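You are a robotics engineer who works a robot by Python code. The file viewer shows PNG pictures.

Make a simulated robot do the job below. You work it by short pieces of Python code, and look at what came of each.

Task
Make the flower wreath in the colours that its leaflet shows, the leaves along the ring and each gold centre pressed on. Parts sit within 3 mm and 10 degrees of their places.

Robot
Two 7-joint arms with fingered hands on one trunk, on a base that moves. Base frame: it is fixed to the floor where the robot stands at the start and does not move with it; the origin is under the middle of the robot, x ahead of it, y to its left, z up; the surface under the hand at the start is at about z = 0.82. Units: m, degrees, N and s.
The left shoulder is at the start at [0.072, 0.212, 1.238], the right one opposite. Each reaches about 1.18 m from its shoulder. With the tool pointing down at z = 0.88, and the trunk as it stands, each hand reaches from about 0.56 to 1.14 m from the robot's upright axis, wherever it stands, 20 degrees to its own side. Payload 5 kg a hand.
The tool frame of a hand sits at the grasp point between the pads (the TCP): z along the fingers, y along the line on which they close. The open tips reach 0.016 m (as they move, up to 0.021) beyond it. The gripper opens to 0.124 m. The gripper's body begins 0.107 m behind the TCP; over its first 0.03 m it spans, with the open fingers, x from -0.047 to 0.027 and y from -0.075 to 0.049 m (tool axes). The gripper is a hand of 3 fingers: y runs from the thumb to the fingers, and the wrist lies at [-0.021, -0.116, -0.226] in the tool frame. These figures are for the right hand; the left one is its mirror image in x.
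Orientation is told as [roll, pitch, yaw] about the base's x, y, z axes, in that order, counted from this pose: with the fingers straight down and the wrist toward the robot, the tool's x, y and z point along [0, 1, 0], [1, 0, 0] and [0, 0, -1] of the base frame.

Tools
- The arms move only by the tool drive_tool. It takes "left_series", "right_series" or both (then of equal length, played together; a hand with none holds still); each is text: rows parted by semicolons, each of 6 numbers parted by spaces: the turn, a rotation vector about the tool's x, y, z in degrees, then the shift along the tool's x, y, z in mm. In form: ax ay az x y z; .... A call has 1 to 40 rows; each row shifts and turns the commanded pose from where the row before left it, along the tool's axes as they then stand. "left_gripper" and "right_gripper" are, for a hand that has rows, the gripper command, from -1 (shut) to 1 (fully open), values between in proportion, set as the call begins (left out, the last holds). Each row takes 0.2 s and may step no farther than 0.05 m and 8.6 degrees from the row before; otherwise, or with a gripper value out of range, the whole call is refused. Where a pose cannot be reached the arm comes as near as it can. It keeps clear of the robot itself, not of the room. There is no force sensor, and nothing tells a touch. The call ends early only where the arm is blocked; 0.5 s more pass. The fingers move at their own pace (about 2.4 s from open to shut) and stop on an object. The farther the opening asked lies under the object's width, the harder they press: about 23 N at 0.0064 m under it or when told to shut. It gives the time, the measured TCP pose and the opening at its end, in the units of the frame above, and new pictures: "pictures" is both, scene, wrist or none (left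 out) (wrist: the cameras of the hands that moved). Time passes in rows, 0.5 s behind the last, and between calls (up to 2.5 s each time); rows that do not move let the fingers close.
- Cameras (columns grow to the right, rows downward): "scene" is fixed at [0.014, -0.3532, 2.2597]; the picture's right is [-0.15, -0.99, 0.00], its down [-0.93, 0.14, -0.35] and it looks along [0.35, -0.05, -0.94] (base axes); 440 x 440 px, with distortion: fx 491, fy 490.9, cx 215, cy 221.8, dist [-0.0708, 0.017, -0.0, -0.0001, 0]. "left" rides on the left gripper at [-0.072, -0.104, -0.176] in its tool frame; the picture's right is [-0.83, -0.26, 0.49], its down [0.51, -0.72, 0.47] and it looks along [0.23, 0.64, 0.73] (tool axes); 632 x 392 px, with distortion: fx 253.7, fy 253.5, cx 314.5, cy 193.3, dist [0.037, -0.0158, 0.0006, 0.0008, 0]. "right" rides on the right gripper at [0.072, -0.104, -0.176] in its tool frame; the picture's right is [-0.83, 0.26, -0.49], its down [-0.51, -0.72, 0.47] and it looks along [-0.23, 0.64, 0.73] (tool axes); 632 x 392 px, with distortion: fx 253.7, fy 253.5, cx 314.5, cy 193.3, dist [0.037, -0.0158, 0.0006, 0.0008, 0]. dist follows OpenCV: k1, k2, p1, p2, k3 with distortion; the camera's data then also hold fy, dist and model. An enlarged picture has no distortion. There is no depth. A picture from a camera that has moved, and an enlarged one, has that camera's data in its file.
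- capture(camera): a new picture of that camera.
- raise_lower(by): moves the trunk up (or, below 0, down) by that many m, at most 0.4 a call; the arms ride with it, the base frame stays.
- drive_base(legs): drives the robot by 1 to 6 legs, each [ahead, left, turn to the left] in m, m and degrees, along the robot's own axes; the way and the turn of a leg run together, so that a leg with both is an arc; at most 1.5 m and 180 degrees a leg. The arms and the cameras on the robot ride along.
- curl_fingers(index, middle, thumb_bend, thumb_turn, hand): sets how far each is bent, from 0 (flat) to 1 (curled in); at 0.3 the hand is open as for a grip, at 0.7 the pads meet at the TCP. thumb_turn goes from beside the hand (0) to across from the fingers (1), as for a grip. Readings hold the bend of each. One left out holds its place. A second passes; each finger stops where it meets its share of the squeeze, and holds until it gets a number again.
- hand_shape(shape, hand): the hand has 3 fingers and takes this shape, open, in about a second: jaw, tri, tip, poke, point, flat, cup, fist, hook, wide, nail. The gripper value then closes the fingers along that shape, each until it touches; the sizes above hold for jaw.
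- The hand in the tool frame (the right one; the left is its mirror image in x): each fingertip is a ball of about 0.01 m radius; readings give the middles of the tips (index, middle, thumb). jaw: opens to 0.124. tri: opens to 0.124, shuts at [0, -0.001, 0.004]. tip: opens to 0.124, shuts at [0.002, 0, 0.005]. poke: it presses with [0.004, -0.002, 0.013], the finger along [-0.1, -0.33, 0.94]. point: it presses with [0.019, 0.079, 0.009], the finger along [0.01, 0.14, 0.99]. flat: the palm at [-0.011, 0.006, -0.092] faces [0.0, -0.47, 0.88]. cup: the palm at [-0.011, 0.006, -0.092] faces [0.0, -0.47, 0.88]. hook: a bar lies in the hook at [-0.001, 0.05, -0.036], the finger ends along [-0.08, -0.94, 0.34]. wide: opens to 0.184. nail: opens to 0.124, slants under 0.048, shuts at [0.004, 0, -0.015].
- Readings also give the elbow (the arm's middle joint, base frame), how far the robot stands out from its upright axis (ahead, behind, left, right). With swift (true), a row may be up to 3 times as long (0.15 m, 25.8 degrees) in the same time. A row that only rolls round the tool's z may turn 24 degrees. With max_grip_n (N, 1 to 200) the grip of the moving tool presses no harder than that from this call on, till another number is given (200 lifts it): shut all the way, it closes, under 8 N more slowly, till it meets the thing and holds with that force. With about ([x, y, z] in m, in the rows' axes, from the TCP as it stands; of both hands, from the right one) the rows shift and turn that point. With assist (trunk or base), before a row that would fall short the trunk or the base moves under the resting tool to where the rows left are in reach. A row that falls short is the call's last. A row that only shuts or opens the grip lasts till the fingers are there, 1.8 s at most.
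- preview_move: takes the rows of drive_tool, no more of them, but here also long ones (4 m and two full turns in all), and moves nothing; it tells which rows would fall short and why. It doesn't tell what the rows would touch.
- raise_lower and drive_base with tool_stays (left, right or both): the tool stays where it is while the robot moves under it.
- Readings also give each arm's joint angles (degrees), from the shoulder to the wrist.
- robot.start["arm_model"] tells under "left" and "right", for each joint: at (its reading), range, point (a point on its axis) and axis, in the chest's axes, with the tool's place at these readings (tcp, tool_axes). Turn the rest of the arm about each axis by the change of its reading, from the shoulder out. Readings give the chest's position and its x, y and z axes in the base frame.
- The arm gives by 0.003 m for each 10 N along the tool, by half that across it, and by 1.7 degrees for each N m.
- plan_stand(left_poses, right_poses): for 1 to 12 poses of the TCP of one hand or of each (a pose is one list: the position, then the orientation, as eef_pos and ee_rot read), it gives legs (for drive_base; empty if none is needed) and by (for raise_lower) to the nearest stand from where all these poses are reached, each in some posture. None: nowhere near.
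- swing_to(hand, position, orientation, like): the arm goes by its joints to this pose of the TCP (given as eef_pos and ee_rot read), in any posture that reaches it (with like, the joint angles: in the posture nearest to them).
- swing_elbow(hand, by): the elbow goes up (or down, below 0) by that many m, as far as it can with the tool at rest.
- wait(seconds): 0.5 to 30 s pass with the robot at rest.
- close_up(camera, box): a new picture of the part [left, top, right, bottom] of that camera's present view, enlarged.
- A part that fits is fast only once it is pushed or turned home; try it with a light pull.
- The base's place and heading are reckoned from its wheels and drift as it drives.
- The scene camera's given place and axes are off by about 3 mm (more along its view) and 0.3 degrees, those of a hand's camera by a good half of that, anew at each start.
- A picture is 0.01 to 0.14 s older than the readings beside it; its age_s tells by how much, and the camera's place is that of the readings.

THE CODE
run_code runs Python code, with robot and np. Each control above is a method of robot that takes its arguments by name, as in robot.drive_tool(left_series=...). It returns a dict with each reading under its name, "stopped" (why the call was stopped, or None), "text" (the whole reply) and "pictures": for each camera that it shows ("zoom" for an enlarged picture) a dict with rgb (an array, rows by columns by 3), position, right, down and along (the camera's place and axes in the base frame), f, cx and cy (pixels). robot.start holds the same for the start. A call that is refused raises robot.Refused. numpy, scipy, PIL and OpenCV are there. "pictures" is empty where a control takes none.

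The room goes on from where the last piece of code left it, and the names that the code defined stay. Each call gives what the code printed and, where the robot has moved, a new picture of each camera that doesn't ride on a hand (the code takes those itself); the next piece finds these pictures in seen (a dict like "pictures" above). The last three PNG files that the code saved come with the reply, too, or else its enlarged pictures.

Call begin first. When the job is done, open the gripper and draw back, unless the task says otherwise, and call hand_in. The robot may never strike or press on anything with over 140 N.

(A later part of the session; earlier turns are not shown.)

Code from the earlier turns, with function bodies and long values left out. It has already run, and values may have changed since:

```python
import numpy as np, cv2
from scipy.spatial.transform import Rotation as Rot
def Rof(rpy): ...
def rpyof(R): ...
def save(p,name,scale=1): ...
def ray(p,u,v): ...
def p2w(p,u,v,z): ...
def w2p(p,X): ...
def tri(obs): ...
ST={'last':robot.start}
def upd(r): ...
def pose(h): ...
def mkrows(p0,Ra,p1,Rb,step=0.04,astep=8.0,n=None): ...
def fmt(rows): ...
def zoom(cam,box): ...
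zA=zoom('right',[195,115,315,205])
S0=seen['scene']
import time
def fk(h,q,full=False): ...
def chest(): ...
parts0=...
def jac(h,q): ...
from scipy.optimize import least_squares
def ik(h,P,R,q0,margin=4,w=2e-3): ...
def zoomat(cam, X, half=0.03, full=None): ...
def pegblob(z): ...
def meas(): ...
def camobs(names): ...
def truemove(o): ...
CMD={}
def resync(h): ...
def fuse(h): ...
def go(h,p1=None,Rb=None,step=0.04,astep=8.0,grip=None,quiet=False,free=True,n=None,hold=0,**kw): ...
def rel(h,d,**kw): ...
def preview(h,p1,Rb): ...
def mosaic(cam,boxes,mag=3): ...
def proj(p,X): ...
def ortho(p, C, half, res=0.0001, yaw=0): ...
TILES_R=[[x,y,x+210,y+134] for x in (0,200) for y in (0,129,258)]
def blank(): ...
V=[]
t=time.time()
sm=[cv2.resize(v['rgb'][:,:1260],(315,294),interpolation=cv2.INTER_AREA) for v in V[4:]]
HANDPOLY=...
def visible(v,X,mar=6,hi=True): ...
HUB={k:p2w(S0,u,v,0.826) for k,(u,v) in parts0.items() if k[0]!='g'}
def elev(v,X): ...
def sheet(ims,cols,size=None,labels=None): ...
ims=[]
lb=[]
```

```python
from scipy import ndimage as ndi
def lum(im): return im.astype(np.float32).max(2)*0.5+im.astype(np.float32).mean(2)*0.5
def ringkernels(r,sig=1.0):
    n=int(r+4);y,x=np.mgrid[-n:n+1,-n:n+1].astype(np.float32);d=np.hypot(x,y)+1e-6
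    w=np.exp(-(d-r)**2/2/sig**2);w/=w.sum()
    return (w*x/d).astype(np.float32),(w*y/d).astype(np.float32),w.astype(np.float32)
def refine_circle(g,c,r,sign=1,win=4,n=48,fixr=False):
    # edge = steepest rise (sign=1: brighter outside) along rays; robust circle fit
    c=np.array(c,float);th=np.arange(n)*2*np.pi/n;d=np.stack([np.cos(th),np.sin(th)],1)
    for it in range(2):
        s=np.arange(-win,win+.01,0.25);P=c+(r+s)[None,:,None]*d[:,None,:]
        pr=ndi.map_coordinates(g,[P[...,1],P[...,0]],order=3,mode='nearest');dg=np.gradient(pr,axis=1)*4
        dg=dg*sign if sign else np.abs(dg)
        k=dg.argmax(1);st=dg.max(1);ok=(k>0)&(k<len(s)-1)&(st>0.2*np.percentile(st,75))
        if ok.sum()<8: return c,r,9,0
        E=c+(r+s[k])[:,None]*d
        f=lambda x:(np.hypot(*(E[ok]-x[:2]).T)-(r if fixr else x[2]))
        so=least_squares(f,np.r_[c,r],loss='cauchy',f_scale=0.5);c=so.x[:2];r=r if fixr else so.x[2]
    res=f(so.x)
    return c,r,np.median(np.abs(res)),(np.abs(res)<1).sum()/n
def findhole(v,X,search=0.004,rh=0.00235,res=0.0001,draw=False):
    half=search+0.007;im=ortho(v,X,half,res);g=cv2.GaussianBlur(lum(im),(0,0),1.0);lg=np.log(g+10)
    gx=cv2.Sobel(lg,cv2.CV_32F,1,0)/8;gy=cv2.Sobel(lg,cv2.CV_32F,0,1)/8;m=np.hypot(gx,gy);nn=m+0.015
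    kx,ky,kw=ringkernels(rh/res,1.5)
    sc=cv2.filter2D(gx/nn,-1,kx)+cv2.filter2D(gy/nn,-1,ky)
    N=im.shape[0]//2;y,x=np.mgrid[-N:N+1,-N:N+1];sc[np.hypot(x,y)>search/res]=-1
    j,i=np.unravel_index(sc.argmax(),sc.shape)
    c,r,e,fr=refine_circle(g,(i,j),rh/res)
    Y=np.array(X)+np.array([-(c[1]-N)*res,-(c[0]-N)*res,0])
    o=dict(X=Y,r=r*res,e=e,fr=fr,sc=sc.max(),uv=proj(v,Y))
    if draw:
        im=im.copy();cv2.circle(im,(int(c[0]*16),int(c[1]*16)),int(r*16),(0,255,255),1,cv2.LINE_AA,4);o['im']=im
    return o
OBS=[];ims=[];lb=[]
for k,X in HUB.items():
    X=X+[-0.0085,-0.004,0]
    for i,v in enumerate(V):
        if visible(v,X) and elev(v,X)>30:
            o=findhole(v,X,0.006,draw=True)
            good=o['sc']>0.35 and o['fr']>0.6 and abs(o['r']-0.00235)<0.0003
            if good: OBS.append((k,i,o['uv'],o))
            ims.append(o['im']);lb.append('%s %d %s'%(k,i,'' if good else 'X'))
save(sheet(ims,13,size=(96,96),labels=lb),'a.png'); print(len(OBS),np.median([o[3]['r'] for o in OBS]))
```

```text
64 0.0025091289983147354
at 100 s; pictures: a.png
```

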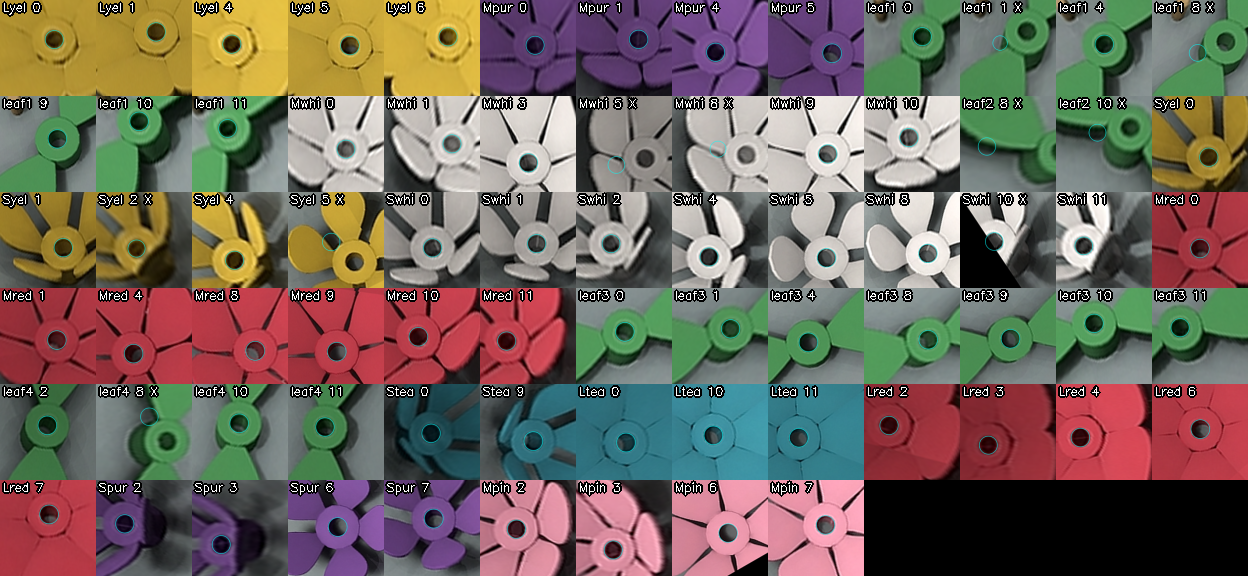

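```python
def camR(v): return np.array([v['right'],v['down'],v['along']]).T
def setpose(v,p,R): v['position']=np.array(p);v['right'],v['down'],v['along']=R[:,0].copy(),R[:,1].copy(),R[:,2].copy()
def orth(R):
    u,s,vt=np.linalg.svd(R);return u@vt
for v in V: v.setdefault('raw',(v['position'].copy(),orth(camR(v))))
Rm0=orth(np.mean([v['read'][1].T@v['raw'][1] for v in V],0)); tm0=np.mean([v['read'][1].T@(v['raw'][0]-v['read'][0]) for v in V],0)
print(Rm0,tm0)
NOM={'right':(tm0,Rm0)}
def toolread(v):
    t,Rm=NOM[v['cam']];R=v['raw'][1]@Rm.T; return v['raw'][0]-R@t,R
def BA(V,OBS,L0,cam='right'):
    keys=sorted(set(o[0] for o in OBS));nv=len(V);tm0,Rm0=NOM[cam]
    def unpack(x):
        tm=tm0+x[:3]*1e-3;Rm=Rm0@Rot.from_rotvec(np.radians(x[3:6])).as_matrix();cams=[]
        for i,v in enumerate(V):
            p,R=toolread(v);d=x[6+6*i:12+6*i];R=Rot.from_rotvec(np.radians(d[3:])).as_matrix()@R;p=p+d[:3]*1e-3
            cams.append((p+R@tm,R@Rm))
        L={k:L0[k]+x[6+6*nv+3*j:9+6*nv+3*j]*1e-3 for j,k in enumerate(keys)}
        return tm,Rm,cams,L
    def f(x):
        tm,Rm,cams,L=unpack(x);r=[]
        for k,i,uv,*_ in OBS:
            c=cams[i][1].T@(L[k]-cams[i][0]);v=V[i]
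            e=(np.array([c[0]/c[2]*v['f']+v['cx'],c[1]/c[2]*v['f']+v['cy']])-uv)/0.3
            r.append(e/(1+e@e/9)**0.25)
        r=np.concatenate(r)
        return np.r_[r,x[:3]/2,x[3:6]/0.2,(x[6:6+6*nv].reshape(-1,6)/[.8,.8,.8,.2,.2,.2]).ravel(),x[6+6*nv:]/20]
    so=least_squares(f,np.zeros(6+6*nv+3*len(keys)))
    tm,Rm,cams,L=unpack(so.x)
    cov=np.linalg.inv(so.jac.T@so.jac)
    print('mount',so.x[:6],'+-',np.sqrt(np.diag(cov))[:6],'rms px',np.sqrt(np.mean(so.fun[:2*len(OBS)]**2))*0.3,'view rms',so.x[6:6+6*nv].reshape(-1,6).std(0))
    for v,c in zip(V,cams): setpose(v,*c)
    return (tm,Rm),L
L0={k:np.mean([o[3]['X'] for o in OBS if o[0]==k],0) for k in set(o[0] for o in OBS)}
MOUNT={}
MOUNT['right'],L=BA(V,OBS,L0)
for k in sorted(L): print(k,L[k],sum(o[0]==k for o in OBS))
im=ortho(V[0],[0.52,-0.225,0.828],0.135,0.0003);im2=ortho(V[3],[0.52,-0.225,0.828],0.135,0.0003)
save((im//2+im2//2),'a.png')
```

```text
[[-0.8302 -0.5072 -0.2314]
 [ 0.2624 -0.7217  0.6405]
 [-0.4919  0.471   0.7322]] [ 0.072  -0.1043 -0.1764]
mount [-0.8158 -0.8335  0.6516 -0.0337 -0.0211 -0.0669] +- [0.5609 0.587  1.8741 0.0963 0.097  0.0966] rms px 0.1054966611332107 view rms [0.5028 0.5035 0.3304 0.0784 0.0828 0.1033]
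Lred [0.5588 0.0011 0.83  ] 5
Ltea [ 0.5065 -0.4447  0.8313] 3
Lyel [ 0.7963 -0.0371  0.8302] 5
Mpin [ 0.4733 -0.0449  0.8296] 4
Mpur [ 0.7777 -0.1207  0.8302] 4
Mred [ 0.6758 -0.2036  0.8305] 7
Mwhi [ 0.7565 -0.3106  0.8308] 5
Spur [0.482  0.0259 0.8297] 4
Stea [ 0.5788 -0.486   0.8314] 2
Swhi [ 0.6734 -0.1308  0.8303] 7
Syel [ 0.7161 -0.0532  0.8302] 3
leaf1 [ 0.7745 -0.202   0.8304] 5
leaf3 [ 0.6598 -0.3062  0.8306] 7
leaf4 [ 0.6156 -0.4067  0.8312] 3
at 100 s; pictures: a.png
```

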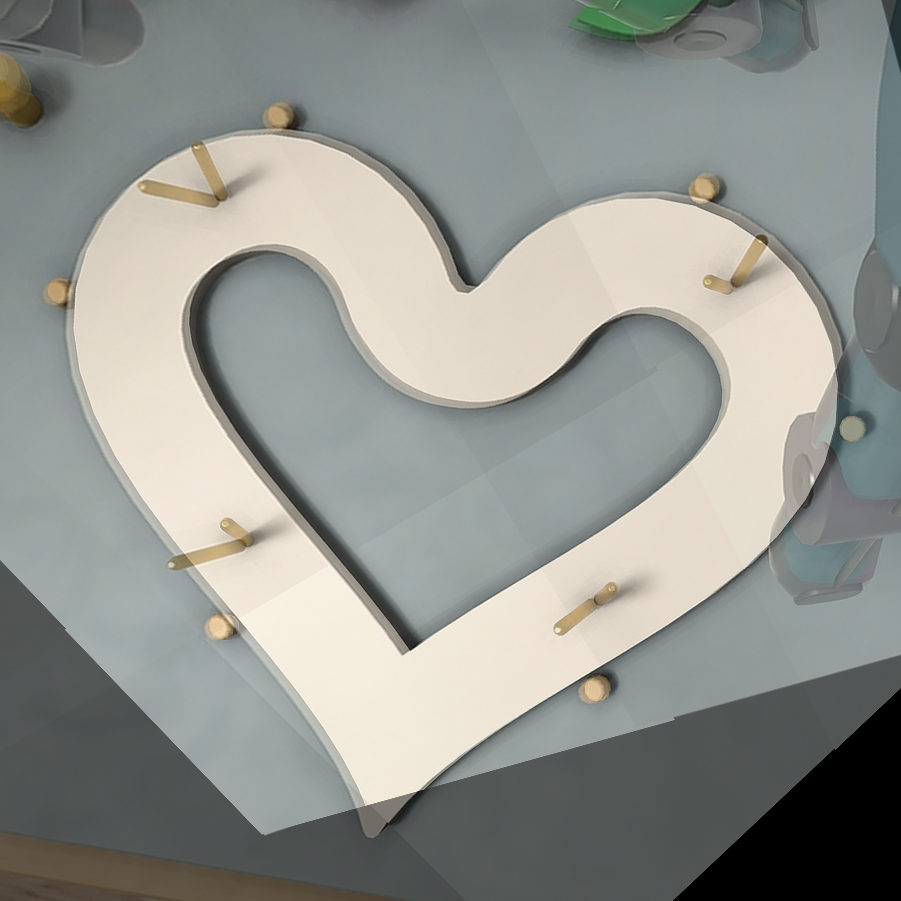

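```python
def vismask(v,X,mar=4):
    u=proj(v,X);H,W=v['hi'].shape;m=mar*v['mag']
    key=(v['cam'],mar)
    if key not in HM:
        k=np.zeros((392,632),np.uint8);cv2.fillPoly(k,[HANDPOLY.astype(np.int32)],1)
        if v['cam']=='left': k=np.roll(k[:,::-1],-2,1).copy()
        HM[key]=cv2.dilate(k,np.ones((2*mar+1,2*mar+1),np.uint8))>0
    ok=(u[...,0]>m)&(u[...,0]<W-m)&(u[...,1]>m)&(u[...,1]<H-m)
    ui=np.clip(u[...,0],0,W-1).astype(int);vi=np.clip(u[...,1],0,H-1).astype(int)
    return ok&v['hi'][vi,ui]&~HM[key][vi//v['mag'],ui//v['mag']]
HM={}
def grid(C,half,res):
    a=np.arange(-round(half/res),round(half/res)+1)*res
    return np.array(C)+a[None,:,None]*np.array([0,-1,0])-a[:,None,None]*np.array([1,0,0])
ZH=0.8305;res=0.0002;G=grid([0.52,-0.225,ZH],0.135,res)
stack=[]
for i in (0,1,2,3,4,8,10,11):
    im=ortho(V[i],[0.52,-0.225,ZH],0.135,res).astype(np.float32);m=vismask(V[i],G)
    cream=((im[...,0]>im[...,1])&(im[...,2]>150)).astype(np.float32);cream[~m]=np.nan;stack.append(cream)
M=(np.nan_to_num(np.nanmean(stack,0))>0.5).astype(np.uint8)
M=cv2.morphologyEx(M,cv2.MORPH_CLOSE,np.ones((5,5),np.uint8));M=cv2.morphologyEx(M,cv2.MORPH_OPEN,np.ones((5,5),np.uint8))
cs,hi=cv2.findContours(M,cv2.RETR_CCOMP,cv2.CHAIN_APPROX_NONE);cs=sorted(cs,key=lambda c:-len(c))[:2]
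CP=[];CN=[]
for c in cs:
    c=c[:,0,:].astype(float);s=ndi.gaussian_filter1d(c,5,axis=0,mode='wrap');tg=ndi.gaussian_filter1d(c,8,axis=0,mode='wrap',order=1);tg/=np.linalg.norm(tg,axis=1)[:,None]
    cur=np.linalg.norm(np.roll(tg,10,0)-np.roll(tg,-10,0),axis=1)
    for j in range(0,len(c),16):
        if cur[j]>0.3: continue
        n=np.array([tg[j,1],-tg[j,0]]);q=s[j]+n*5
        if M[int(q[1]),int(q[0])]: n=-n
        N=M.shape[0]//2
        CP.append([0.52-(s[j,1]-N)*res,-0.225-(s[j,0]-N)*res,ZH]);CN.append([-n[1],-n[0],0])
CP=np.array(CP);CN=np.array(CN);print(len(CP))
def edges(v,CP,CN,win=0.002,ds=0.00005,mar=4):
    s=np.arange(-win-0.0008,win+0.0008,ds);T=np.cross(CN,[0,0,1.]);pr=0
    im=v.get('f32')
    if im is None: im=v['f32']=v['rgb'].astype(np.float32)
    for o in (-0.0005,0,0.0005):
        u=proj(v,CP[:,None,:]+s[None,:,None]*CN[:,None,:]+o*T[:,None,:]).astype(np.float32)
        pr=pr+cv2.remap(im,u[...,0],u[...,1],cv2.INTER_CUBIC)/3
    g=ndi.gaussian_filter1d(pr.mean(2),2,axis=1,order=1);m=int(0.0008/ds);g[:,:m]=0;g[:,-m:]=0
    k=g.argmin(1);j=np.arange(len(CP));a,b,c=g[j,k-1],g[j,k],g[j,np.minimum(k+1,len(s)-1)]
    off=s[k]+ds*0.5*(a-c)/np.where(np.abs(a-2*b+c)<1e-9,1,a-2*b+c)
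    ins=pr[j,np.maximum(k-m,0)];out=pr[j,np.minimum(k+m,len(s)-1)];t=ins.sum(1)+1
    ok=vismask(v,CP,mar)&(k>m)&(k<len(s)-m-1)&(ins.mean(1)>125)&(ins.mean(1)-out.mean(1)>25)&(ins[:,0]>=ins[:,1])&((ins[:,0]-ins[:,2])/t<0.07)&((ins[:,0]-ins[:,1])/t<0.03)&((ins[:,0]-ins[:,2])/t>0.008)&((out.max(1)-out.min(1))<0.33*out.max(1)+6)
    return ok,proj(v,CP+off[:,None]*CN),off
for i,v in enumerate(V):
    ok,uv,off=edges(v,CP,CN); print(i,ok.sum(),vismask(v,CP).sum(),np.round(np.std(off[ok])*1000,2) if ok.any() else '')
im=ortho(V[0],[0.52,-0.225,ZH],0.135,0.0003).copy()
for p in CP: cv2.circle(im,(int(450-(p[1]+0.225)/0.0003),int(450-(p[0]-0.52)/0.0003)),1,(255,0,0),-1)
save(im,'a.png')
```

```text
323
0 282 288 0.5
1 208 215 0.76
2 282 289 0.34
3 317 323 0.62
4 175 177 0.92
5 0 0 
6 39 44 1.0
7 46 51 1.24
8 194 203 1.05
9 25 25 0.7
10 141 142 0.49
11 296 306 0.93
at 100 s; pictures: a.png
```

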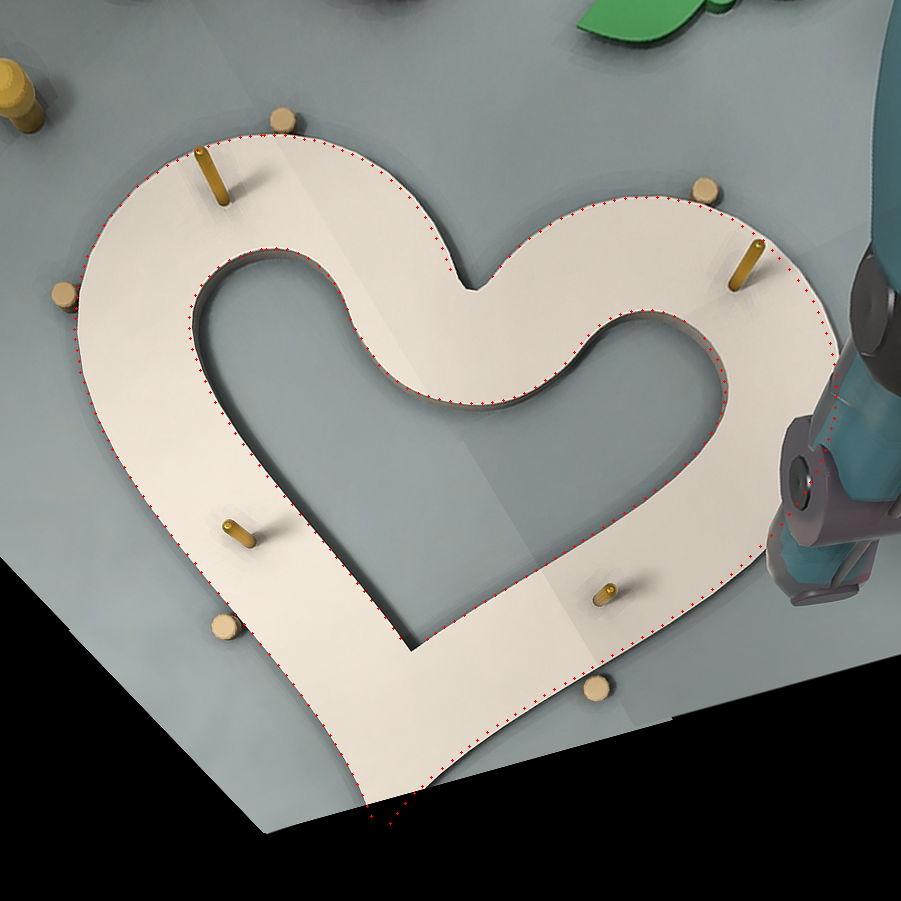

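```python
def backp(p,R,v,uv,z):
    d=np.c_[(uv[:,0]-v['cx'])/v['f'],(uv[:,1]-v['cy'])/v['f'],np.ones(len(uv))]@R.T
    return p+d*((z-p[2])/d[:,2])[:,None]
# refresh hole observations with the better poses
L['leaf2']=np.array([0.751,-0.453,0.8308]);L['Lpin']=np.array([0.41,-0.427,0.8308])
OBS=[]
for k,X in L.items():
    for i,v in enumerate(V):
        if visible(v,X) and elev(v,X)>28:
            o=findhole(v,X,0.005 if k in('leaf2','Lpin') else 0.002,rh=0.0025)
            if o['sc']>0.35 and o['fr']>0.6 and abs(o['r']-0.0025)<0.0003: OBS.append((k,i,o['uv'],o))
print(len(OBS))
def BA2(V,OBS,L0,CP,CN,cam='right'):
    keys=sorted(set(o[0] for o in OBS));nv=len(V);tm0,Rm0=NOM[cam];nk=len(keys)
    E=[edges(v,CP,CN,0.003) for v in V];TR=[toolread(v) for v in V]
    def unpack(x):
        tm=tm0+x[:3]*1e-3;Rm=Rm0@Rot.from_rotvec(np.radians(x[3:6])).as_matrix();cams=[]
        for i,v in enumerate(V):
            p,R=TR[i];d=x[6+6*i:12+6*i];R=Rot.from_rotvec(np.radians(d[3:])).as_matrix()@R;p=p+d[:3]*1e-3
            cams.append((p+R@tm,R@Rm))
        L={k:L0[k]+x[6+6*nv+3*j:9+6*nv+3*j]*1e-3 for j,k in enumerate(keys)}
        return tm,Rm,cams,L,CP[0,2]+x[-1]*1e-3
    def cont(cams,zh):
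        D=np.full((nv,len(CP)),np.nan)
        for i,v in enumerate(V):
            ok,uv,_=E[i]
            if ok.sum()>10: D[i,ok]=((backp(*cams[i],v,uv[ok],zh)-CP[ok])*CN[ok]).sum(1)
        return D
    def f(x):
        tm,Rm,cams,L,zh=unpack(x);r=[]
        for k,i,uv,*_ in OBS:
            c=cams[i][1].T@(L[k]-cams[i][0]);v=V[i]
            e=(np.array([c[0]/c[2]*v['f']+v['cx'],c[1]/c[2]*v['f']+v['cy']])-uv)/0.2
            r.append(e/(1+e@e/9)**0.25)
        D=cont(cams,zh);e=(D-np.nanmean(D,0));e=e[~np.isnan(e)]/0.0002;e=e/(1+e*e/1)**0.3
        zz=np.array([L[k][2] for k in keys])
        return np.r_[np.concatenate(r),e,x[:3]/2,x[3:6]/0.2,(x[6:6+6*nv].reshape(-1,6)/[.8,.8,.8,.2,.2,.2]).ravel(),x[6+6*nv:]/20,(zz-zz.mean())/0.0001]
    so=least_squares(f,np.zeros(6+6*nv+3*nk+1))
    tm,Rm,cams,L,zh=unpack(so.x);D=cont(cams,zh)
    print('mount',so.x[:6],'rms px',np.sqrt(np.mean(so.fun[:2*len(OBS)]**2))*0.2,'contour mm',np.nanmedian(np.abs(D-np.nanmedian(D,0)))*1000,'zh',zh)
    print(so.x[6:6+6*nv].reshape(-1,6).round(2))
    for v,c in zip(V,cams): setpose(v,*c)
    CP2=CP+np.nan_to_num(np.nanmedian(D,0))[:,None]*CN;CP2[:,2]=zh
    return (tm,Rm),{**L0,**L},CP2
import warnings;warnings.filterwarnings('ignore')
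for it in range(2): MOUNT['right'],L,CP=BA2(V,OBS,L,CP,CN)
for k in sorted(L): print(k,L[k],sum(o[0]==k for o in OBS))
```

```text
69
mount [-0.8822 -0.8431  0.1449 -0.0283 -0.0559 -0.0601] rms px 0.1698850639531756 contour mm 0.03808517344301428 zh 0.8330923125101788
[[ 0.47  0.37  0.32 -0.   -0.13  0.04]
 [ 0.41 -0.35 -0.14 -0.09 -0.04  0.05]
 [-1.1  -0.27  0.31 -0.    0.08 -0.16]
 [ 1.01  0.95  0.17  0.03 -0.05 -0.11]
 [ 0.09  1.06 -0.87  0.04  0.02  0.14]
 [-0.31  0.29 -0.22 -0.14  0.02  0.09]
 [ 0.22 -0.4   0.6   0.04  0.06  0.1 ]
 [ 0.24 -0.74 -0.32 -0.03  0.19  0.01]
 [ 0.59  0.17  0.21 -0.17  0.05  0.17]
 [-0.17  0.02 -0.25  0.16  0.04 -0.04]
 [-0.22 -0.15 -0.45  0.12  0.04 -0.09]
 [-1.22 -0.94  0.62  0.02 -0.05 -0.1 ]]
mount [-0.8791 -0.8654  0.0495 -0.0296 -0.0528 -0.0548] rms px 0.17107387332014157 contour mm 0.0328475091656001 zh 0.8331625555118786
[[ 0.46  0.38  0.34 -0.   -0.12  0.03]
 [ 0.41 -0.33 -0.14 -0.09 -0.04  0.05]
 [-1.12 -0.26  0.34 -0.01  0.08 -0.17]
 [ 0.99  0.94  0.18  0.03 -0.05 -0.11]
 [ 0.1   1.05 -0.89  0.05  0.02  0.13]
 [-0.28  0.28 -0.24 -0.15  0.01  0.08]
 [ 0.24 -0.4   0.6   0.04  0.07  0.09]
 [ 0.27 -0.73 -0.36 -0.01  0.17  0.03]
 [ 0.6   0.18  0.19 -0.18  0.05  0.16]
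 [-0.19  0.02 -0.25  0.14  0.03 -0.05]
 [-0.24 -0.17 -0.42  0.12  0.05 -0.08]
 [-1.23 -0.96  0.65  0.01 -0.04 -0.09]]
Lpin [ 0.41   -0.427   0.8308] 0
Lred [0.5586 0.0008 0.8312] 5
Ltea [ 0.5064 -0.4449  0.8311] 3
Lyel [ 0.7956 -0.0372  0.8311] 5
Mpin [ 0.4731 -0.0452  0.8311] 4
Mpur [ 0.7772 -0.1206  0.831 ] 5
Mred [ 0.6757 -0.2035  0.8311] 7
Mwhi [ 0.7567 -0.3105  0.8311] 6
Spur [0.4819 0.0255 0.8312] 4
Stea [ 0.5789 -0.4865  0.8311] 2
Swhi [ 0.6731 -0.1308  0.8311] 6
Syel [ 0.7156 -0.0534  0.8312] 4
leaf1 [ 0.7742 -0.2018  0.8311] 7
leaf2 [ 0.751  -0.453   0.8308] 0
leaf3 [ 0.6597 -0.306   0.8311] 7
leaf4 [ 0.6157 -0.4068  0.8312] 4
at 100 s; pictures: none, as the robot has not moved
```

```python
ZH=float(CP[0,2]);ZHUB=0.8311
def chroma(im):
    im=im.astype(np.float32);return (im[...,0]-im[...,2])/(im.sum(-1)+1)
def crop(v,X,half):
    u=proj(v,X);d=(np.array(X)-v['position'])@v['along'];n=int(half*v['f']/d)
    x0,y0=max(int(u[0])-n,0),max(int(u[1])-n,0)
    return v['rgb'][y0:int(u[1])+n,x0:int(u[0])+n],np.array([x0,y0])
def goldcontour(v,X,half=0.022,thr=0.14,up=3):
    im,o=crop(v,X,half);c=cv2.resize(chroma(im),None,fx=up,fy=up,interpolation=cv2.INTER_CUBIC)
    n,lab,st,ce=cv2.connectedComponentsWithStats((c>thr).astype(np.uint8));u=(proj(v,X)-o)*up
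    cand=[i for i in range(1,n) if st[i,4]>300]
    if not cand: return None
    k=min(cand,key=lambda i:np.hypot(*(ce[i]-u)))
    cc=max(cv2.findContours((lab==k).astype(np.uint8),cv2.RETR_EXTERNAL,cv2.CHAIN_APPROX_NONE)[0],key=len)[:,0,:]
    return ((cc[::4]+0.5)/up-0.5+o)
TH=np.arange(48)*2*np.pi/48;CIRC=np.stack([np.cos(TH),np.sin(TH),0*TH],1)
def hulldist(v,xy,prof,pts):
    P=np.vstack([np.array([xy[0],xy[1],z])+r*CIRC for z,r in prof]);u=proj(v,P)
    h=u[cv2.convexHull(u.astype(np.float32),returnPoints=False)[:,0]];e=np.roll(h,-1,0)-h;n=np.stack([e[:,1],-e[:,0]],1);n/=np.linalg.norm(n,axis=1)[:,None]+1e-12
    if ((h.mean(0)-h)*n).sum(1).mean()>0:n=-n
    return ((pts[:,None,:]-h[None])*n[None]).sum(2).max(1)
PEG={k:np.array([0.52-(v-450)*0.0003,-0.225-(u-450)*0.0003,ZH]) for k,(u,v) in dict(TL=(222,200),TR=(737,283),BL=(248,541),BR=(601,598)).items()}
PC=[]
for k,X in PEG.items():
    for i,v in enumerate(V):
        if visible(v,X,8) and visible(v,X+[0,0,0.02],8):
            c=goldcontour(v,X+[0,0,0.01])
            if c is not None: PC.append((k,i,c))
ks=list(PEG)
def f(x):
    r,h,hc,rt=x[8:]*1e-3
    return np.concatenate([hulldist(V[i],PEG[k][:2]+x[2*ks.index(k):2*ks.index(k)+2]*1e-3,[(ZH,r),(ZH+h-hc,r),(ZH+h,rt)],c) for k,i,c in PC])
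so=least_squares(f,np.r_[np.zeros(8),2,20,2,1],loss='cauchy',f_scale=0.5,diff_step=1e-4);print(so.x,np.median(np.abs(so.fun)),len(PC))
for j,k in enumerate(ks): PEG[k][:2]+=so.x[2*j:2*j+2]*1e-3
print(PEG)
ims=[]
for k,i,c in PC[:24]:
    im,o=crop(V[i],PEG[k]+[0,0,0.01],0.016);im=cv2.resize(im,None,fx=2,fy=2,interpolation=cv2.INTER_CUBIC)
    for z in (ZH,ZH+so.x[9]*1e-3):
        u=(proj(V[i],[*PEG[k][:2],z])-o+0.5)*2-0.5;cv2.circle(im,(int(u[0]),int(u[1])),1,(255,0,0),-1)
    ims.append(im)
save(sheet(ims,8,size=(150,150)),'a.png')
```

```text
[-1.2457 -0.7772 -1.7987  1.867  -0.4104 -0.6135 -0.9786  1.4531  1.8368 21.2957 -0.6411  1.1007] 0.21698659733891246 23
{'TL': array([ 0.5938, -0.1574,  0.8332]), 'TR': array([ 0.5683, -0.3092,  0.8332]), 'BL': array([ 0.4923, -0.165 ,  0.8332]), 'BR': array([ 0.4746, -0.2688,  0.8332])}
at 100 s; pictures: a.png
```

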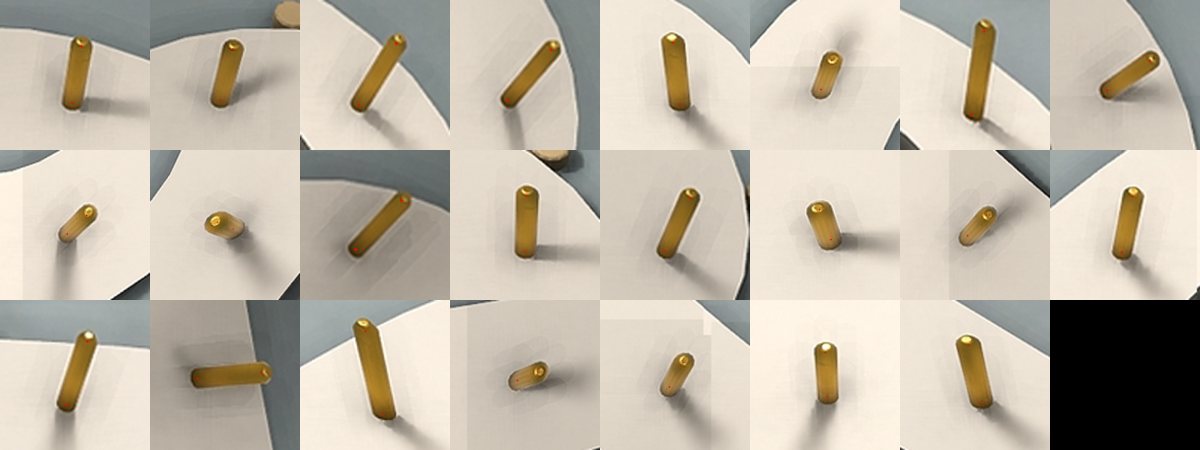

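```python
so=least_squares(f,np.r_[np.zeros(8),1.9,23.5,2.5,0.8],loss='cauchy',f_scale=0.5,diff_step=1e-4);print(so.x,np.median(np.abs(so.fun)))
for j,k in enumerate(ks): PEG[k][:2]+=so.x[2*j:2*j+2]*1e-3
print(PEG)
GOLD={k:p2w(S0,*parts0[k],0.845)+[-0.01,-0.005,0] for k in('g1','g2','g3','g4')}
ims=[];lb=[]
for k,X in GOLD.items():
    for i,v in enumerate(V):
        if visible(v,X,8):
            im,o=crop(v,X-[0,0,0.005],0.022);ims.append(im);lb.append('%s %d el%d'%(k,i,elev(v,X)))
save(sheet(ims,8,size=(156,156),labels=lb),'a.png')
```

```text
[ 0.0015 -0.0059  0.0018  0.0058 -0.0006  0.0197 -0.0001  0.0042  1.8446 23.0644  1.5913  1.2342] 0.2025617980603241
{'TL': array([ 0.5938, -0.1574,  0.8332]), 'TR': array([ 0.5683, -0.3092,  0.8332]), 'BL': array([ 0.4923, -0.165 ,  0.8332]), 'BR': array([ 0.4746, -0.2688,  0.8332])}
at 100 s; pictures: a.png
```

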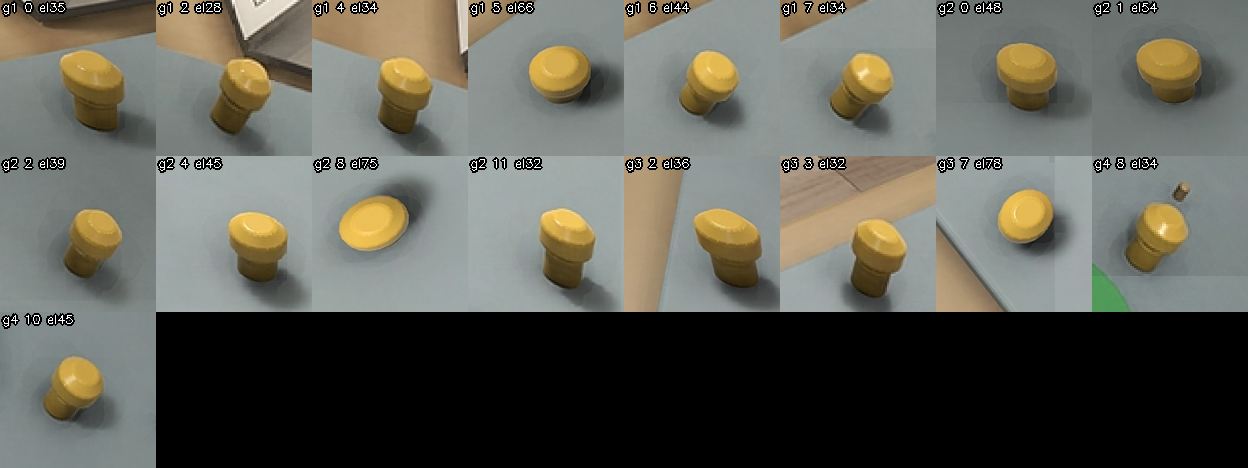

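```python
GC=[]
for k,X in GOLD.items():
    for i,v in enumerate(V):
        if visible(v,X,8) and not(k=='g1' and i in(0,2,4)) :
            c=goldcontour(v,X-[0,0,0.005],thr=0.13)
            if c is not None: GC.append((k,i,c))
gs=list(GOLD)
def golddist(v,xy,z0,g,c):
    r1,r2,r3,h1,h2,h3=g
    return np.minimum(hulldist(v,xy,[(z0,r1),(z0+h1,r1)],c),hulldist(v,xy,[(z0+h1,r2),(z0+h2,r2),(z0+h3,r3)],c))
def f(x):
    return np.concatenate([golddist(V[i],GOLD[k][:2]+x[2*gs.index(k):2*gs.index(k)+2]*1e-3,0.827+x[8]*1e-3,x[9:]*1e-3,c) for k,i,c in GC])
x=np.r_[np.zeros(8)+.01,0.01,4.5,6.5,4,12,18,21]
for fs in (5,0.5): so=least_squares(f,x,loss='cauchy',f_scale=fs);x=so.x
print(so.x,np.median(np.abs(so.fun)))
ZM=0.827+x[8]*1e-3;GP=x[9:]*1e-3
for j,k in enumerate(gs): GOLD[k][:2]+=so.x[2*j:2*j+2]*1e-3;GOLD[k][2]=ZM
print(GOLD)
ims=[];lb=[]
for k in ['leaf1','leaf3','leaf4','Lred','Lyel','Mpin','Mwhi','Mred','Swhi','Spur','Syel','Mpur']:
    X=L[k];i=max([i for i,v in enumerate(V) if visible(v,X,15)],key=lambda i:elev(V[i],X))
    ims.append(ortho(V[i],X,0.05,0.1/312));lb.append('%s %d el%d'%(k,i,elev(V[i],X)))
save(sheet(ims,4,labels=lb),'a.png')
```

```text
[ 3.4899 -1.101   5.5418  0.612   5.4661  1.5182  3.0345  0.9784  0.1377  4.7124  6.8353  0.0003 10.4349 14.86   22.0109] 0.33002405999947315
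{'g1': array([0.7119, 0.0011, 0.8271]), 'g2': array([ 0.6224, -0.0963,  0.8271]), 'g3': array([ 0.4323, -0.0033,  0.8271]), 'g4': array([ 0.6453, -0.4431,  0.8271])}
at 100 s; pictures: a.png
```

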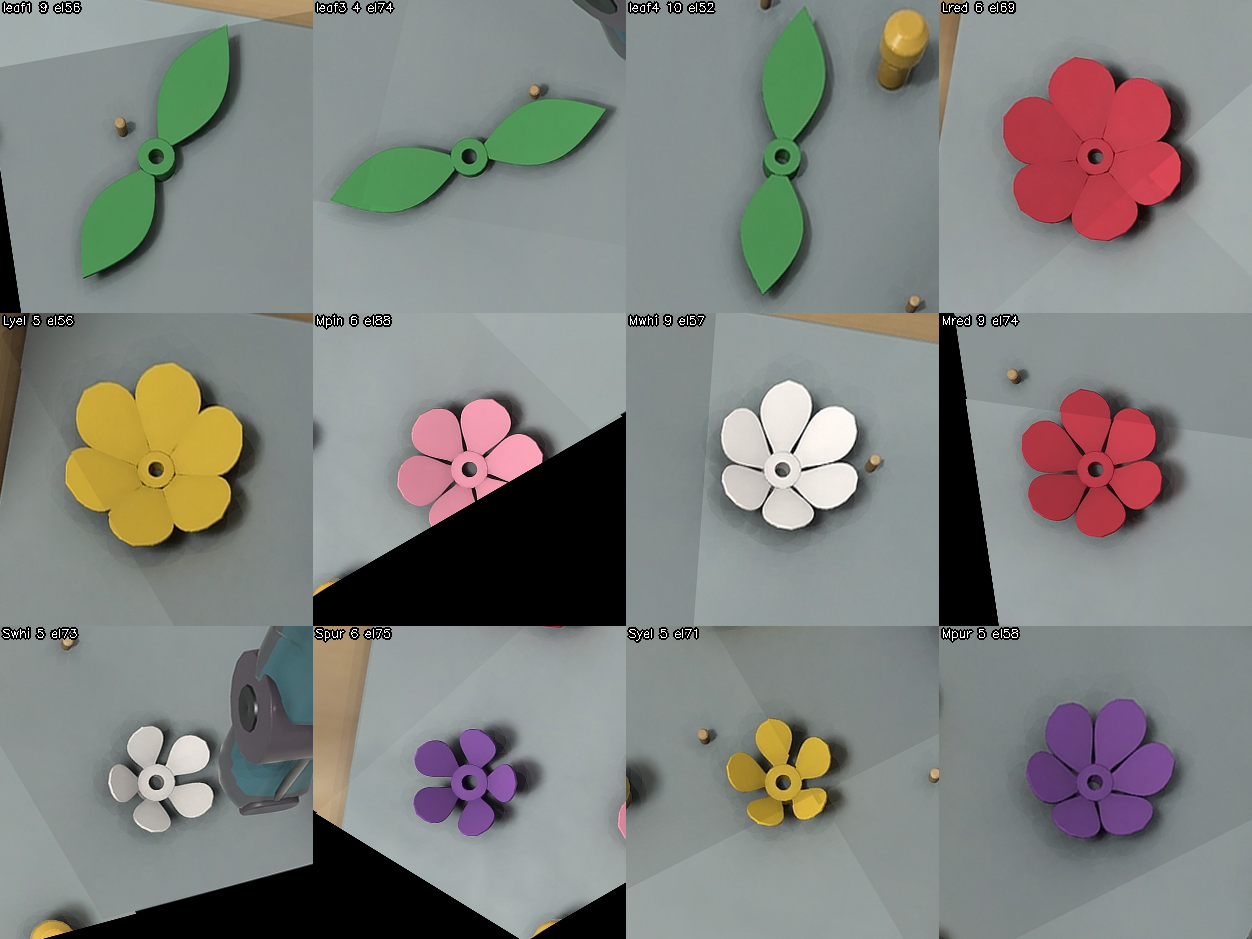

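```python
import pickle
def stash(): pickle.dump(dict(L=L,CP=CP,CN=CN,PEG=PEG,GOLD=GOLD,MOUNT=MOUNT,NOM=NOM),open('map.pkl','wb'))
stash()
Mx=np.diag([-1,1,1.])
NOM['left']=(Mx@tm0,Mx@Rm0@np.diag([-1,1,1.])); MOUNT['left']=NOM['left']
print(NOM['left'])
def toolR(yaw,tilt=0,roll=0): return Rot.from_euler('z',yaw,degrees=True).as_matrix()@Rof([roll,-tilt,0])
def campose(h,P,R):
    t,Rm=MOUNT[h];return np.array(P)+R@t,R@Rm
def pixof(h,P,R,X):
    c,Rc=campose(h,P,R);x=Rc.T@(np.array(X)-c);return np.array([314.5+253.7*x[0]/x[2],193.3+253.5*x[1]/x[2]])
cp,cR=chest();T=np.array([0.53,-0.22,0.85])
for yaw,tilt,cam in [(-70,45,(0.50,0.13,0.97)),(-55,45,(0.46,0.12,0.97)),(-55,60,(0.46,0.12,0.95)),(-40,60,(0.42,0.10,0.95)),(-40,45,(0.42,0.10,0.97))]:
    R=toolR(yaw,tilt);P=np.array(cam)-R@MOUNT['left'][0]
    q,s,el=ik('left',cR.T@(P-cp),cR.T@R,ST['last']['left_joint angles'])
    print(yaw,tilt,'tcp',P,'pix',pixof('left',P,R,T).round(),s,q.round(),'elbow',cp+cR@el,'wrist',P+R@[0.021,-0.116,-0.226]); print(preview('left',P,R)[:200])
```

```text
(array([-0.072 , -0.1043, -0.1764]), array([[-0.8302,  0.5072,  0.2314],
       [-0.2624, -0.7217,  0.6405],
       [ 0.4919,  0.471 ,  0.7322]]))
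-70 45 tcp [ 0.6355 -0.0318  0.919 ] pix [471. 189.] True [ 58.  23. -27.  94.  94. -50. -55.] elbow [0.1894 0.3827 0.8681] wrist [0.5725 0.2026 0.9968]
every row is in reach
left fingertips at the last pose, as now bent (base frame): [[0.646, -0.084, 0.966], [0.67, -0.077, 0.966], [0.619, 0.015, 0.867]]
-55 45 tcp [ 0.6328 -0.0012  0.919 ] pix [519. 171.] True [ 55.  32. -34. 104.  78. -31. -33.] elbow [0.1577 0.4508 0.8857] wrist [0.5113 0.2089 0.9968]
every row is in reach
left fingertips at the last pose, as now bent (base frame): [[0.656, -0.049, 0.966], [0.678, -0.036, 0.966], [0.605, 0.04, 0.867]]
-55 60 tcp [ 0.6365 -0.0065  0.9521] pix [570. 225.] True [ 48.  23. -22. 102.  97. -31. -59.] elbow [0.1237 0.3886 0.8332] wrist [0.5082 0.2134 0.9647]
every row is in reach
left fingertips at the last pose, as now bent (base frame): [[0.652, -0.043, 1.011], [0.673, -0.03, 1.012], [0.617, 0.022, 0.889]]
-40 60 tcp [0.6232 0.0235 0.9521] pix [638. 206.] True [ 50.  37. -37. 112.  15.  -8.  28.] elbow [0.1114 0.4854 0.8846] wrist [0.4423 0.2027 0.9647]
every row is in reach
left fingertips at the last pose, as now bent (base frame): [[0.648, -0.008, 1.011], [0.665, 0.01, 1.012], [0.597, 0.046, 0.889]]
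-40 45 tcp [0.6183 0.0276 0.919 ] pix [575. 154.] True [ 54.  39. -40. 113.  31. -24.  17.] elbow [0.1326 0.4977 0.9062] wrist [0.4465 0.1991 0.9968]
every row is in reach
left fingertips at the last pose, as now bent (base frame): [[0.654, -0.013, 0.966], [0.671, 0.005, 0.966], [0.581, 0.06, 0.867]]
at 103 s; pictures: scene
```

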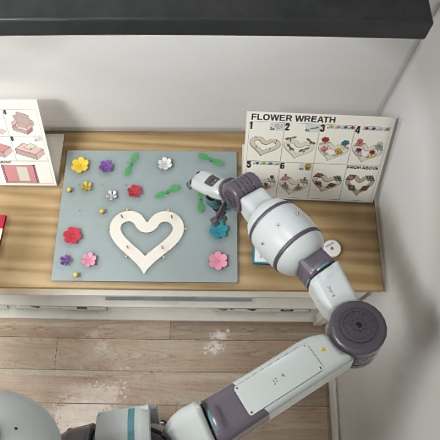

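```python
r=upd(robot.hand_shape(shape='fist',hand='left'))
def observer(X,az=103,dist=0.38,z=0.985,tilt=45,dyaw=0,**kw):
    cam=np.array([X[0]+dist*np.cos(np.radians(az)),X[1]+dist*np.sin(np.radians(az)),z])
    R=toolR(az-180+dyaw,tilt);P=cam-R@MOUNT['left'][0]
    r=go('left',P,R,**kw);print('elbow',r['left_elbow']);return r
observer([0.53,-0.22],dist=0.40)
go('right',[0.53,-0.25,0.89],Rof([0,0,0]))
def opening(h,w): return w/0.124*2-1
r=go('right',grip=opening('right',0.03),hold=8)
print(r['right_fingertips'],r['right_bend'],r['right_opening'])
c=robot.capture(camera='left')['pictures']['left']; save(c,'a.png',1.5)
z=zoomat('left',[0.53,-0.25,0.895],0.05);save(z,'b.png',1.5)
z=zoomat('right',[0.53,-0.25,0.89],0.035);save(z,'c.png',1.5)
```

```text
left at [ 0.5544 -0.0072  0.9349] [ -0.3 -45.  -76.8] err [-0.4  0.2  0.9] open 0.0 q [ 50  22 -18 103  94 -62 -53]
elbow [0.1394, 0.3822, 0.8411]
right at [ 0.5298 -0.2486  0.8921] [ 0.2 -0.3 -0. ] err [-0.2  1.4  2.1] open 0.116 q [ 114   65 -103  124   44  -63   73]
right at [ 0.5296 -0.249   0.8919] [0.1 0.  0.1] err [-0.4  0.7  1.5] open 0.0305 q [ 114   65 -103  124   44  -62   73]
[[0.0042, 0.0249, -0.0157], [-0.0125, -0.004, -0.0576], [0.003, -0.0259, -0.0162]] [0.71, 0.93, 0.5, 1.0] 0.0305
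at 115 s; pictures: scene, a.png, b.png, c.png
```

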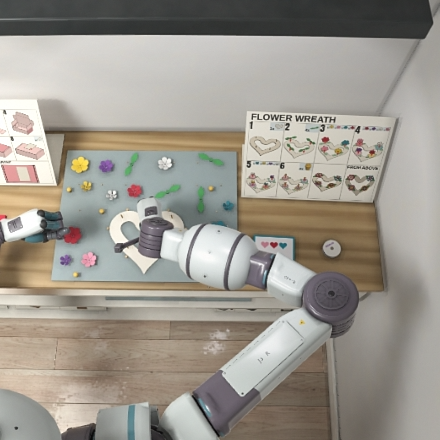

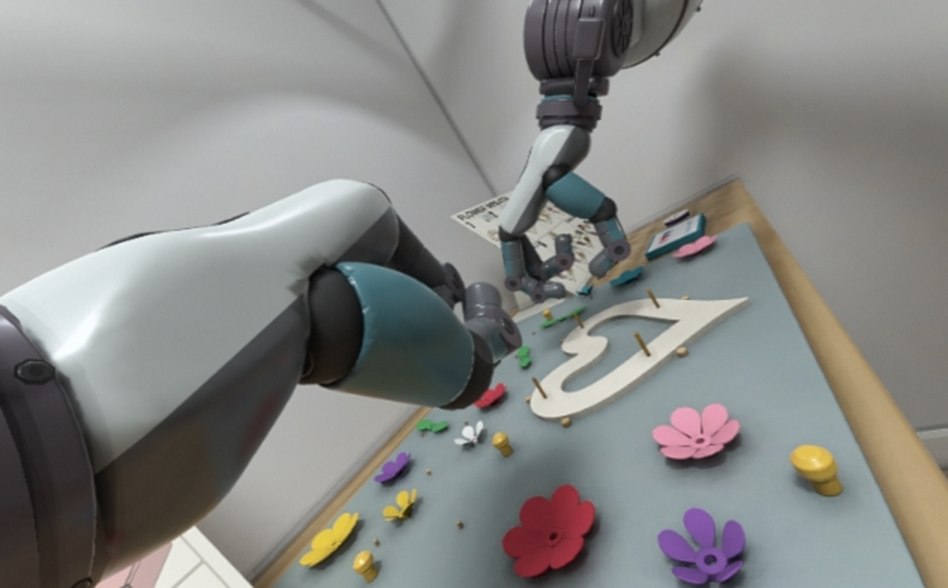

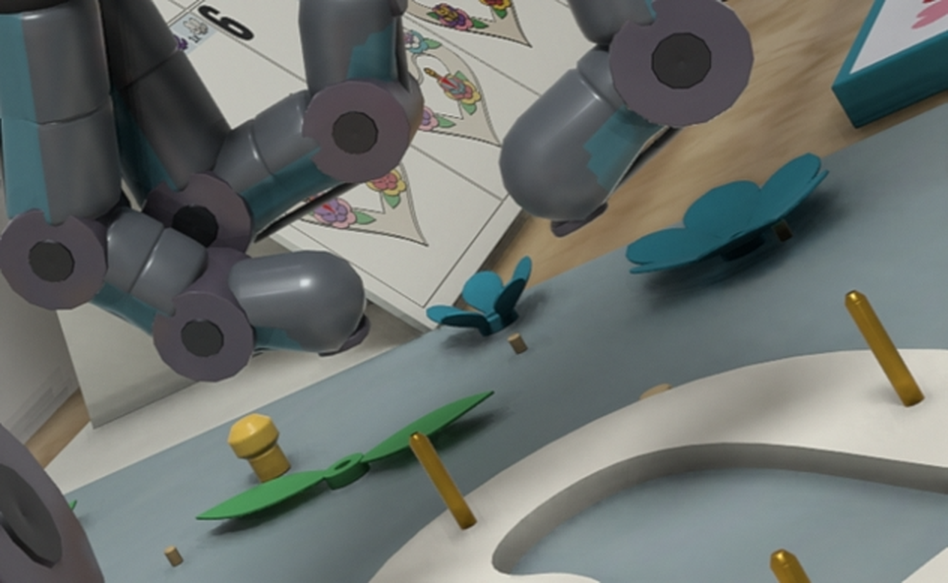

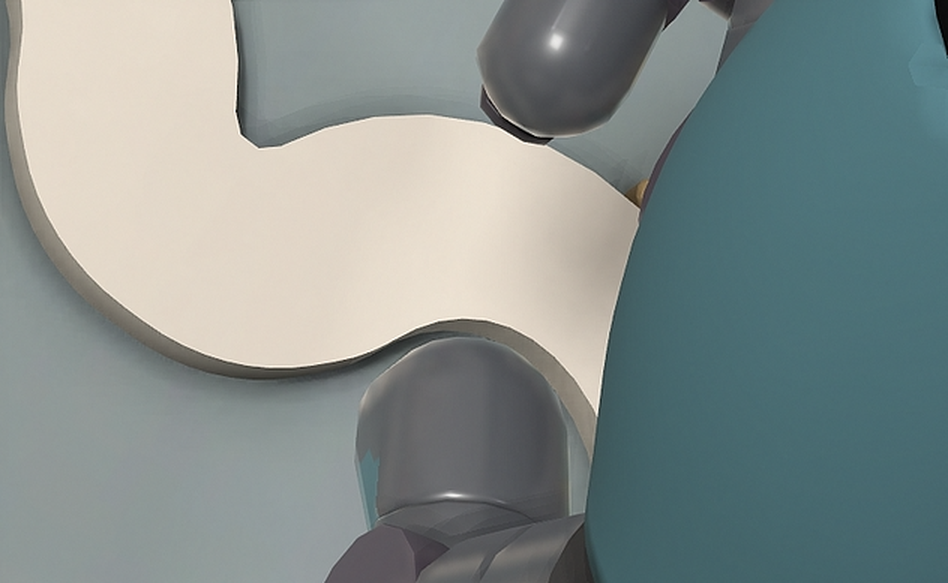

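```python
def level(p,X,half=(0.03,0.045),res=0.00015):
    # picture on the upright plane through X that faces the camera; up is up
    X=np.array(X,float);d=X-p['position'];d/=np.linalg.norm(d);rt=np.cross(d,[0,0,1.]);rt/=np.linalg.norm(rt);up=np.cross(rt,d)
    a=np.arange(-round(half[0]/res),round(half[0]/res)+1)*res;b=np.arange(-round(half[1]/res),round(half[1]/res)+1)*res
    u=proj(p,X+b[None,:,None]*rt-a[:,None,None]*up).astype(np.float32)
    return cv2.remap(np.ascontiguousarray(p['rgb']),u[...,0],u[...,1],cv2.INTER_CUBIC)
ims=[];lb=[]
for sh,ws in [('nail',[0.02,0.012,0.0]),('tip',[0.058,0.035,0.014])]:
    r=upd(robot.hand_shape(shape=sh,hand='right'))
    for w in ws:
        r=go('right',grip=opening('right',w),hold=10,quiet=True)
        print(sh,w,r['right_fingertips'],r['right_bend'],r['right_opening'])
        z=zoomat('left',[0.53,-0.25,0.90],0.055);ims.append(level(z,[0.53,-0.25,0.90],(0.03,0.055),0.00018));lb.append('%s %g'%(sh,w))
save(sheet(ims,2,labels=lb),'a.png')
```

```text
nail 0.02 [[0.0048, 0.0199, -0.0146], [-0.0125, -0.004, -0.0576], [0.0029, -0.0214, -0.0145]] [0.72, 0.93, 0.5, 1.0] 0.0203
nail 0.012 [[0.0048, 0.0161, -0.0146], [-0.0125, -0.004, -0.0576], [0.0027, -0.0172, -0.0162]] [0.73, 0.93, 0.5, 1.0] 0.0121
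nail 0.0 [[0.0071, 0.0062, -0.0165], [-0.0132, -0.0026, -0.0704], [0.0026, -0.0067, -0.0168]] [0.76, 1.0, 0.56, 1.0] 0.0001
tip 0.058 [[0.0003, 0.0382, 0.0045], [-0.0132, -0.0037, -0.0561], [-0.0001, -0.0393, 0.0044]] [0.51, 0.93, 0.52, 1.0] 0.0575
tip 0.035 [[0.0011, 0.0265, 0.0049], [-0.013, -0.0051, -0.0574], [0.0001, -0.028, 0.004]] [0.58, 0.93, 0.59, 1.0] 0.0348
tip 0.014 [[0.003, 0.0166, 0.0053], [-0.0128, -0.0033, -0.0565], [0.0004, -0.0182, 0.0044]] [0.64, 0.93, 0.66, 1.0] 0.0121
at 136 s; pictures: scene, a.png
```

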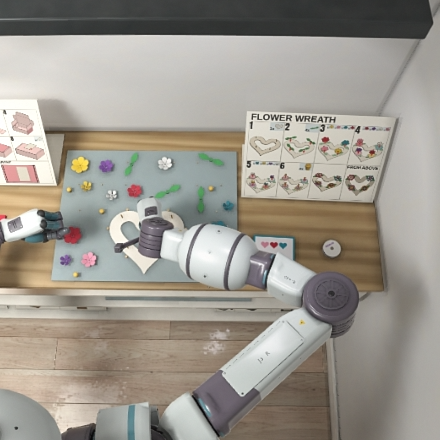

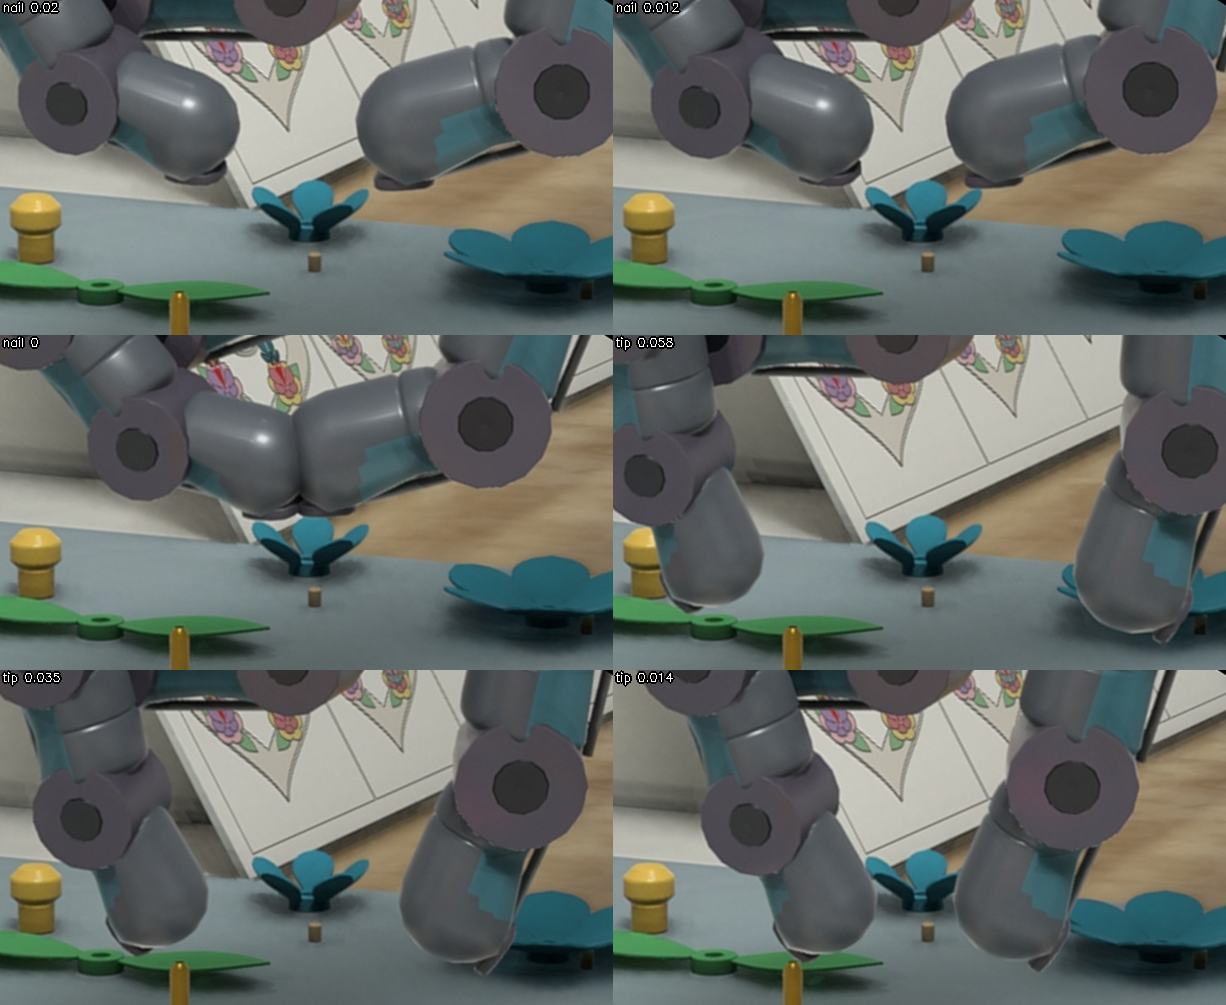

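```python
def o2w(u,v): return np.array([0.52-(v-450)*0.0003,-0.225-(u-450)*0.0003])
# heart corner points from the refined top view
imH=ortho(V[3],[0.52,-0.225,ZH],0.135,0.0003)
tipsA=dict(TL=[(551,343),(717,254)],TR=[(842,266),(948,359)],BL=[(594,436),(698,551)],BR=[(757,549),(887,439)])
src=[np.mean(tipsA[k],0) for k in ks];dst=[PEG[k][:2] for k in ks]
H0=cv2.getPerspectiveTransform(np.float32(src),np.float32(dst)*1000)
ap=lambda H,p:cv2.perspectiveTransform(np.array([p],float),H)[0]
def f(x):
    H=H0*np.r_[1+x[:8],1].reshape(3,3);r=[]
    for k in ks:
        a,b=ap(H,tipsA[k]);r+=list((a+b)/2-PEG[k][:2]*1000)+[np.linalg.norm(a-b)-x[8]]
    return np.array(r)
so=least_squares(f,np.r_[np.zeros(8),92]);H=H0*np.r_[1+so.x[:8],1].reshape(3,3);print(so.fun.round(2),so.x[8])
LEAFANG={}
for k in ks:
    a,b=ap(H,tipsA[k]);LEAFANG[k]=np.degrees(np.arctan2(*(b-a)[::-1]));print(k,LEAFANG[k],LEAFANG[k]+99.6)
A=np.array([[0,-1/0.3,450-225/0.3],[-1/0.3,0,450+520/0.3],[0,0,1]])
big=cv2.resize(zA['rgb'],None,fx=2,fy=2,interpolation=cv2.INTER_CUBIC)
LEAFLET=cv2.warpPerspective(big,A@H,(901,901),flags=cv2.INTER_CUBIC);im=LEAFLET.copy()
for p in CP: cv2.circle(im,(int(450-(p[1]+0.225)/0.0003),int(450-(p[0]-0.52)/0.0003)),1,(0,0,255),-1)
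save(im,'a.png')
```

```text
[ 0.11 -0.02  0.02 -0.08  0.09  0.03 -0.08  0.02 -0.12  0.06 -0.1   0.06] 92.72288520042297
TL -68.8904023538053 30.709597646194695
TR -129.01248067886235 -29.41248067886235
BL -140.9388873517266 -41.33888735172661
BR -58.30888200672919 41.2911179932708
at 136 s; pictures: a.png
```

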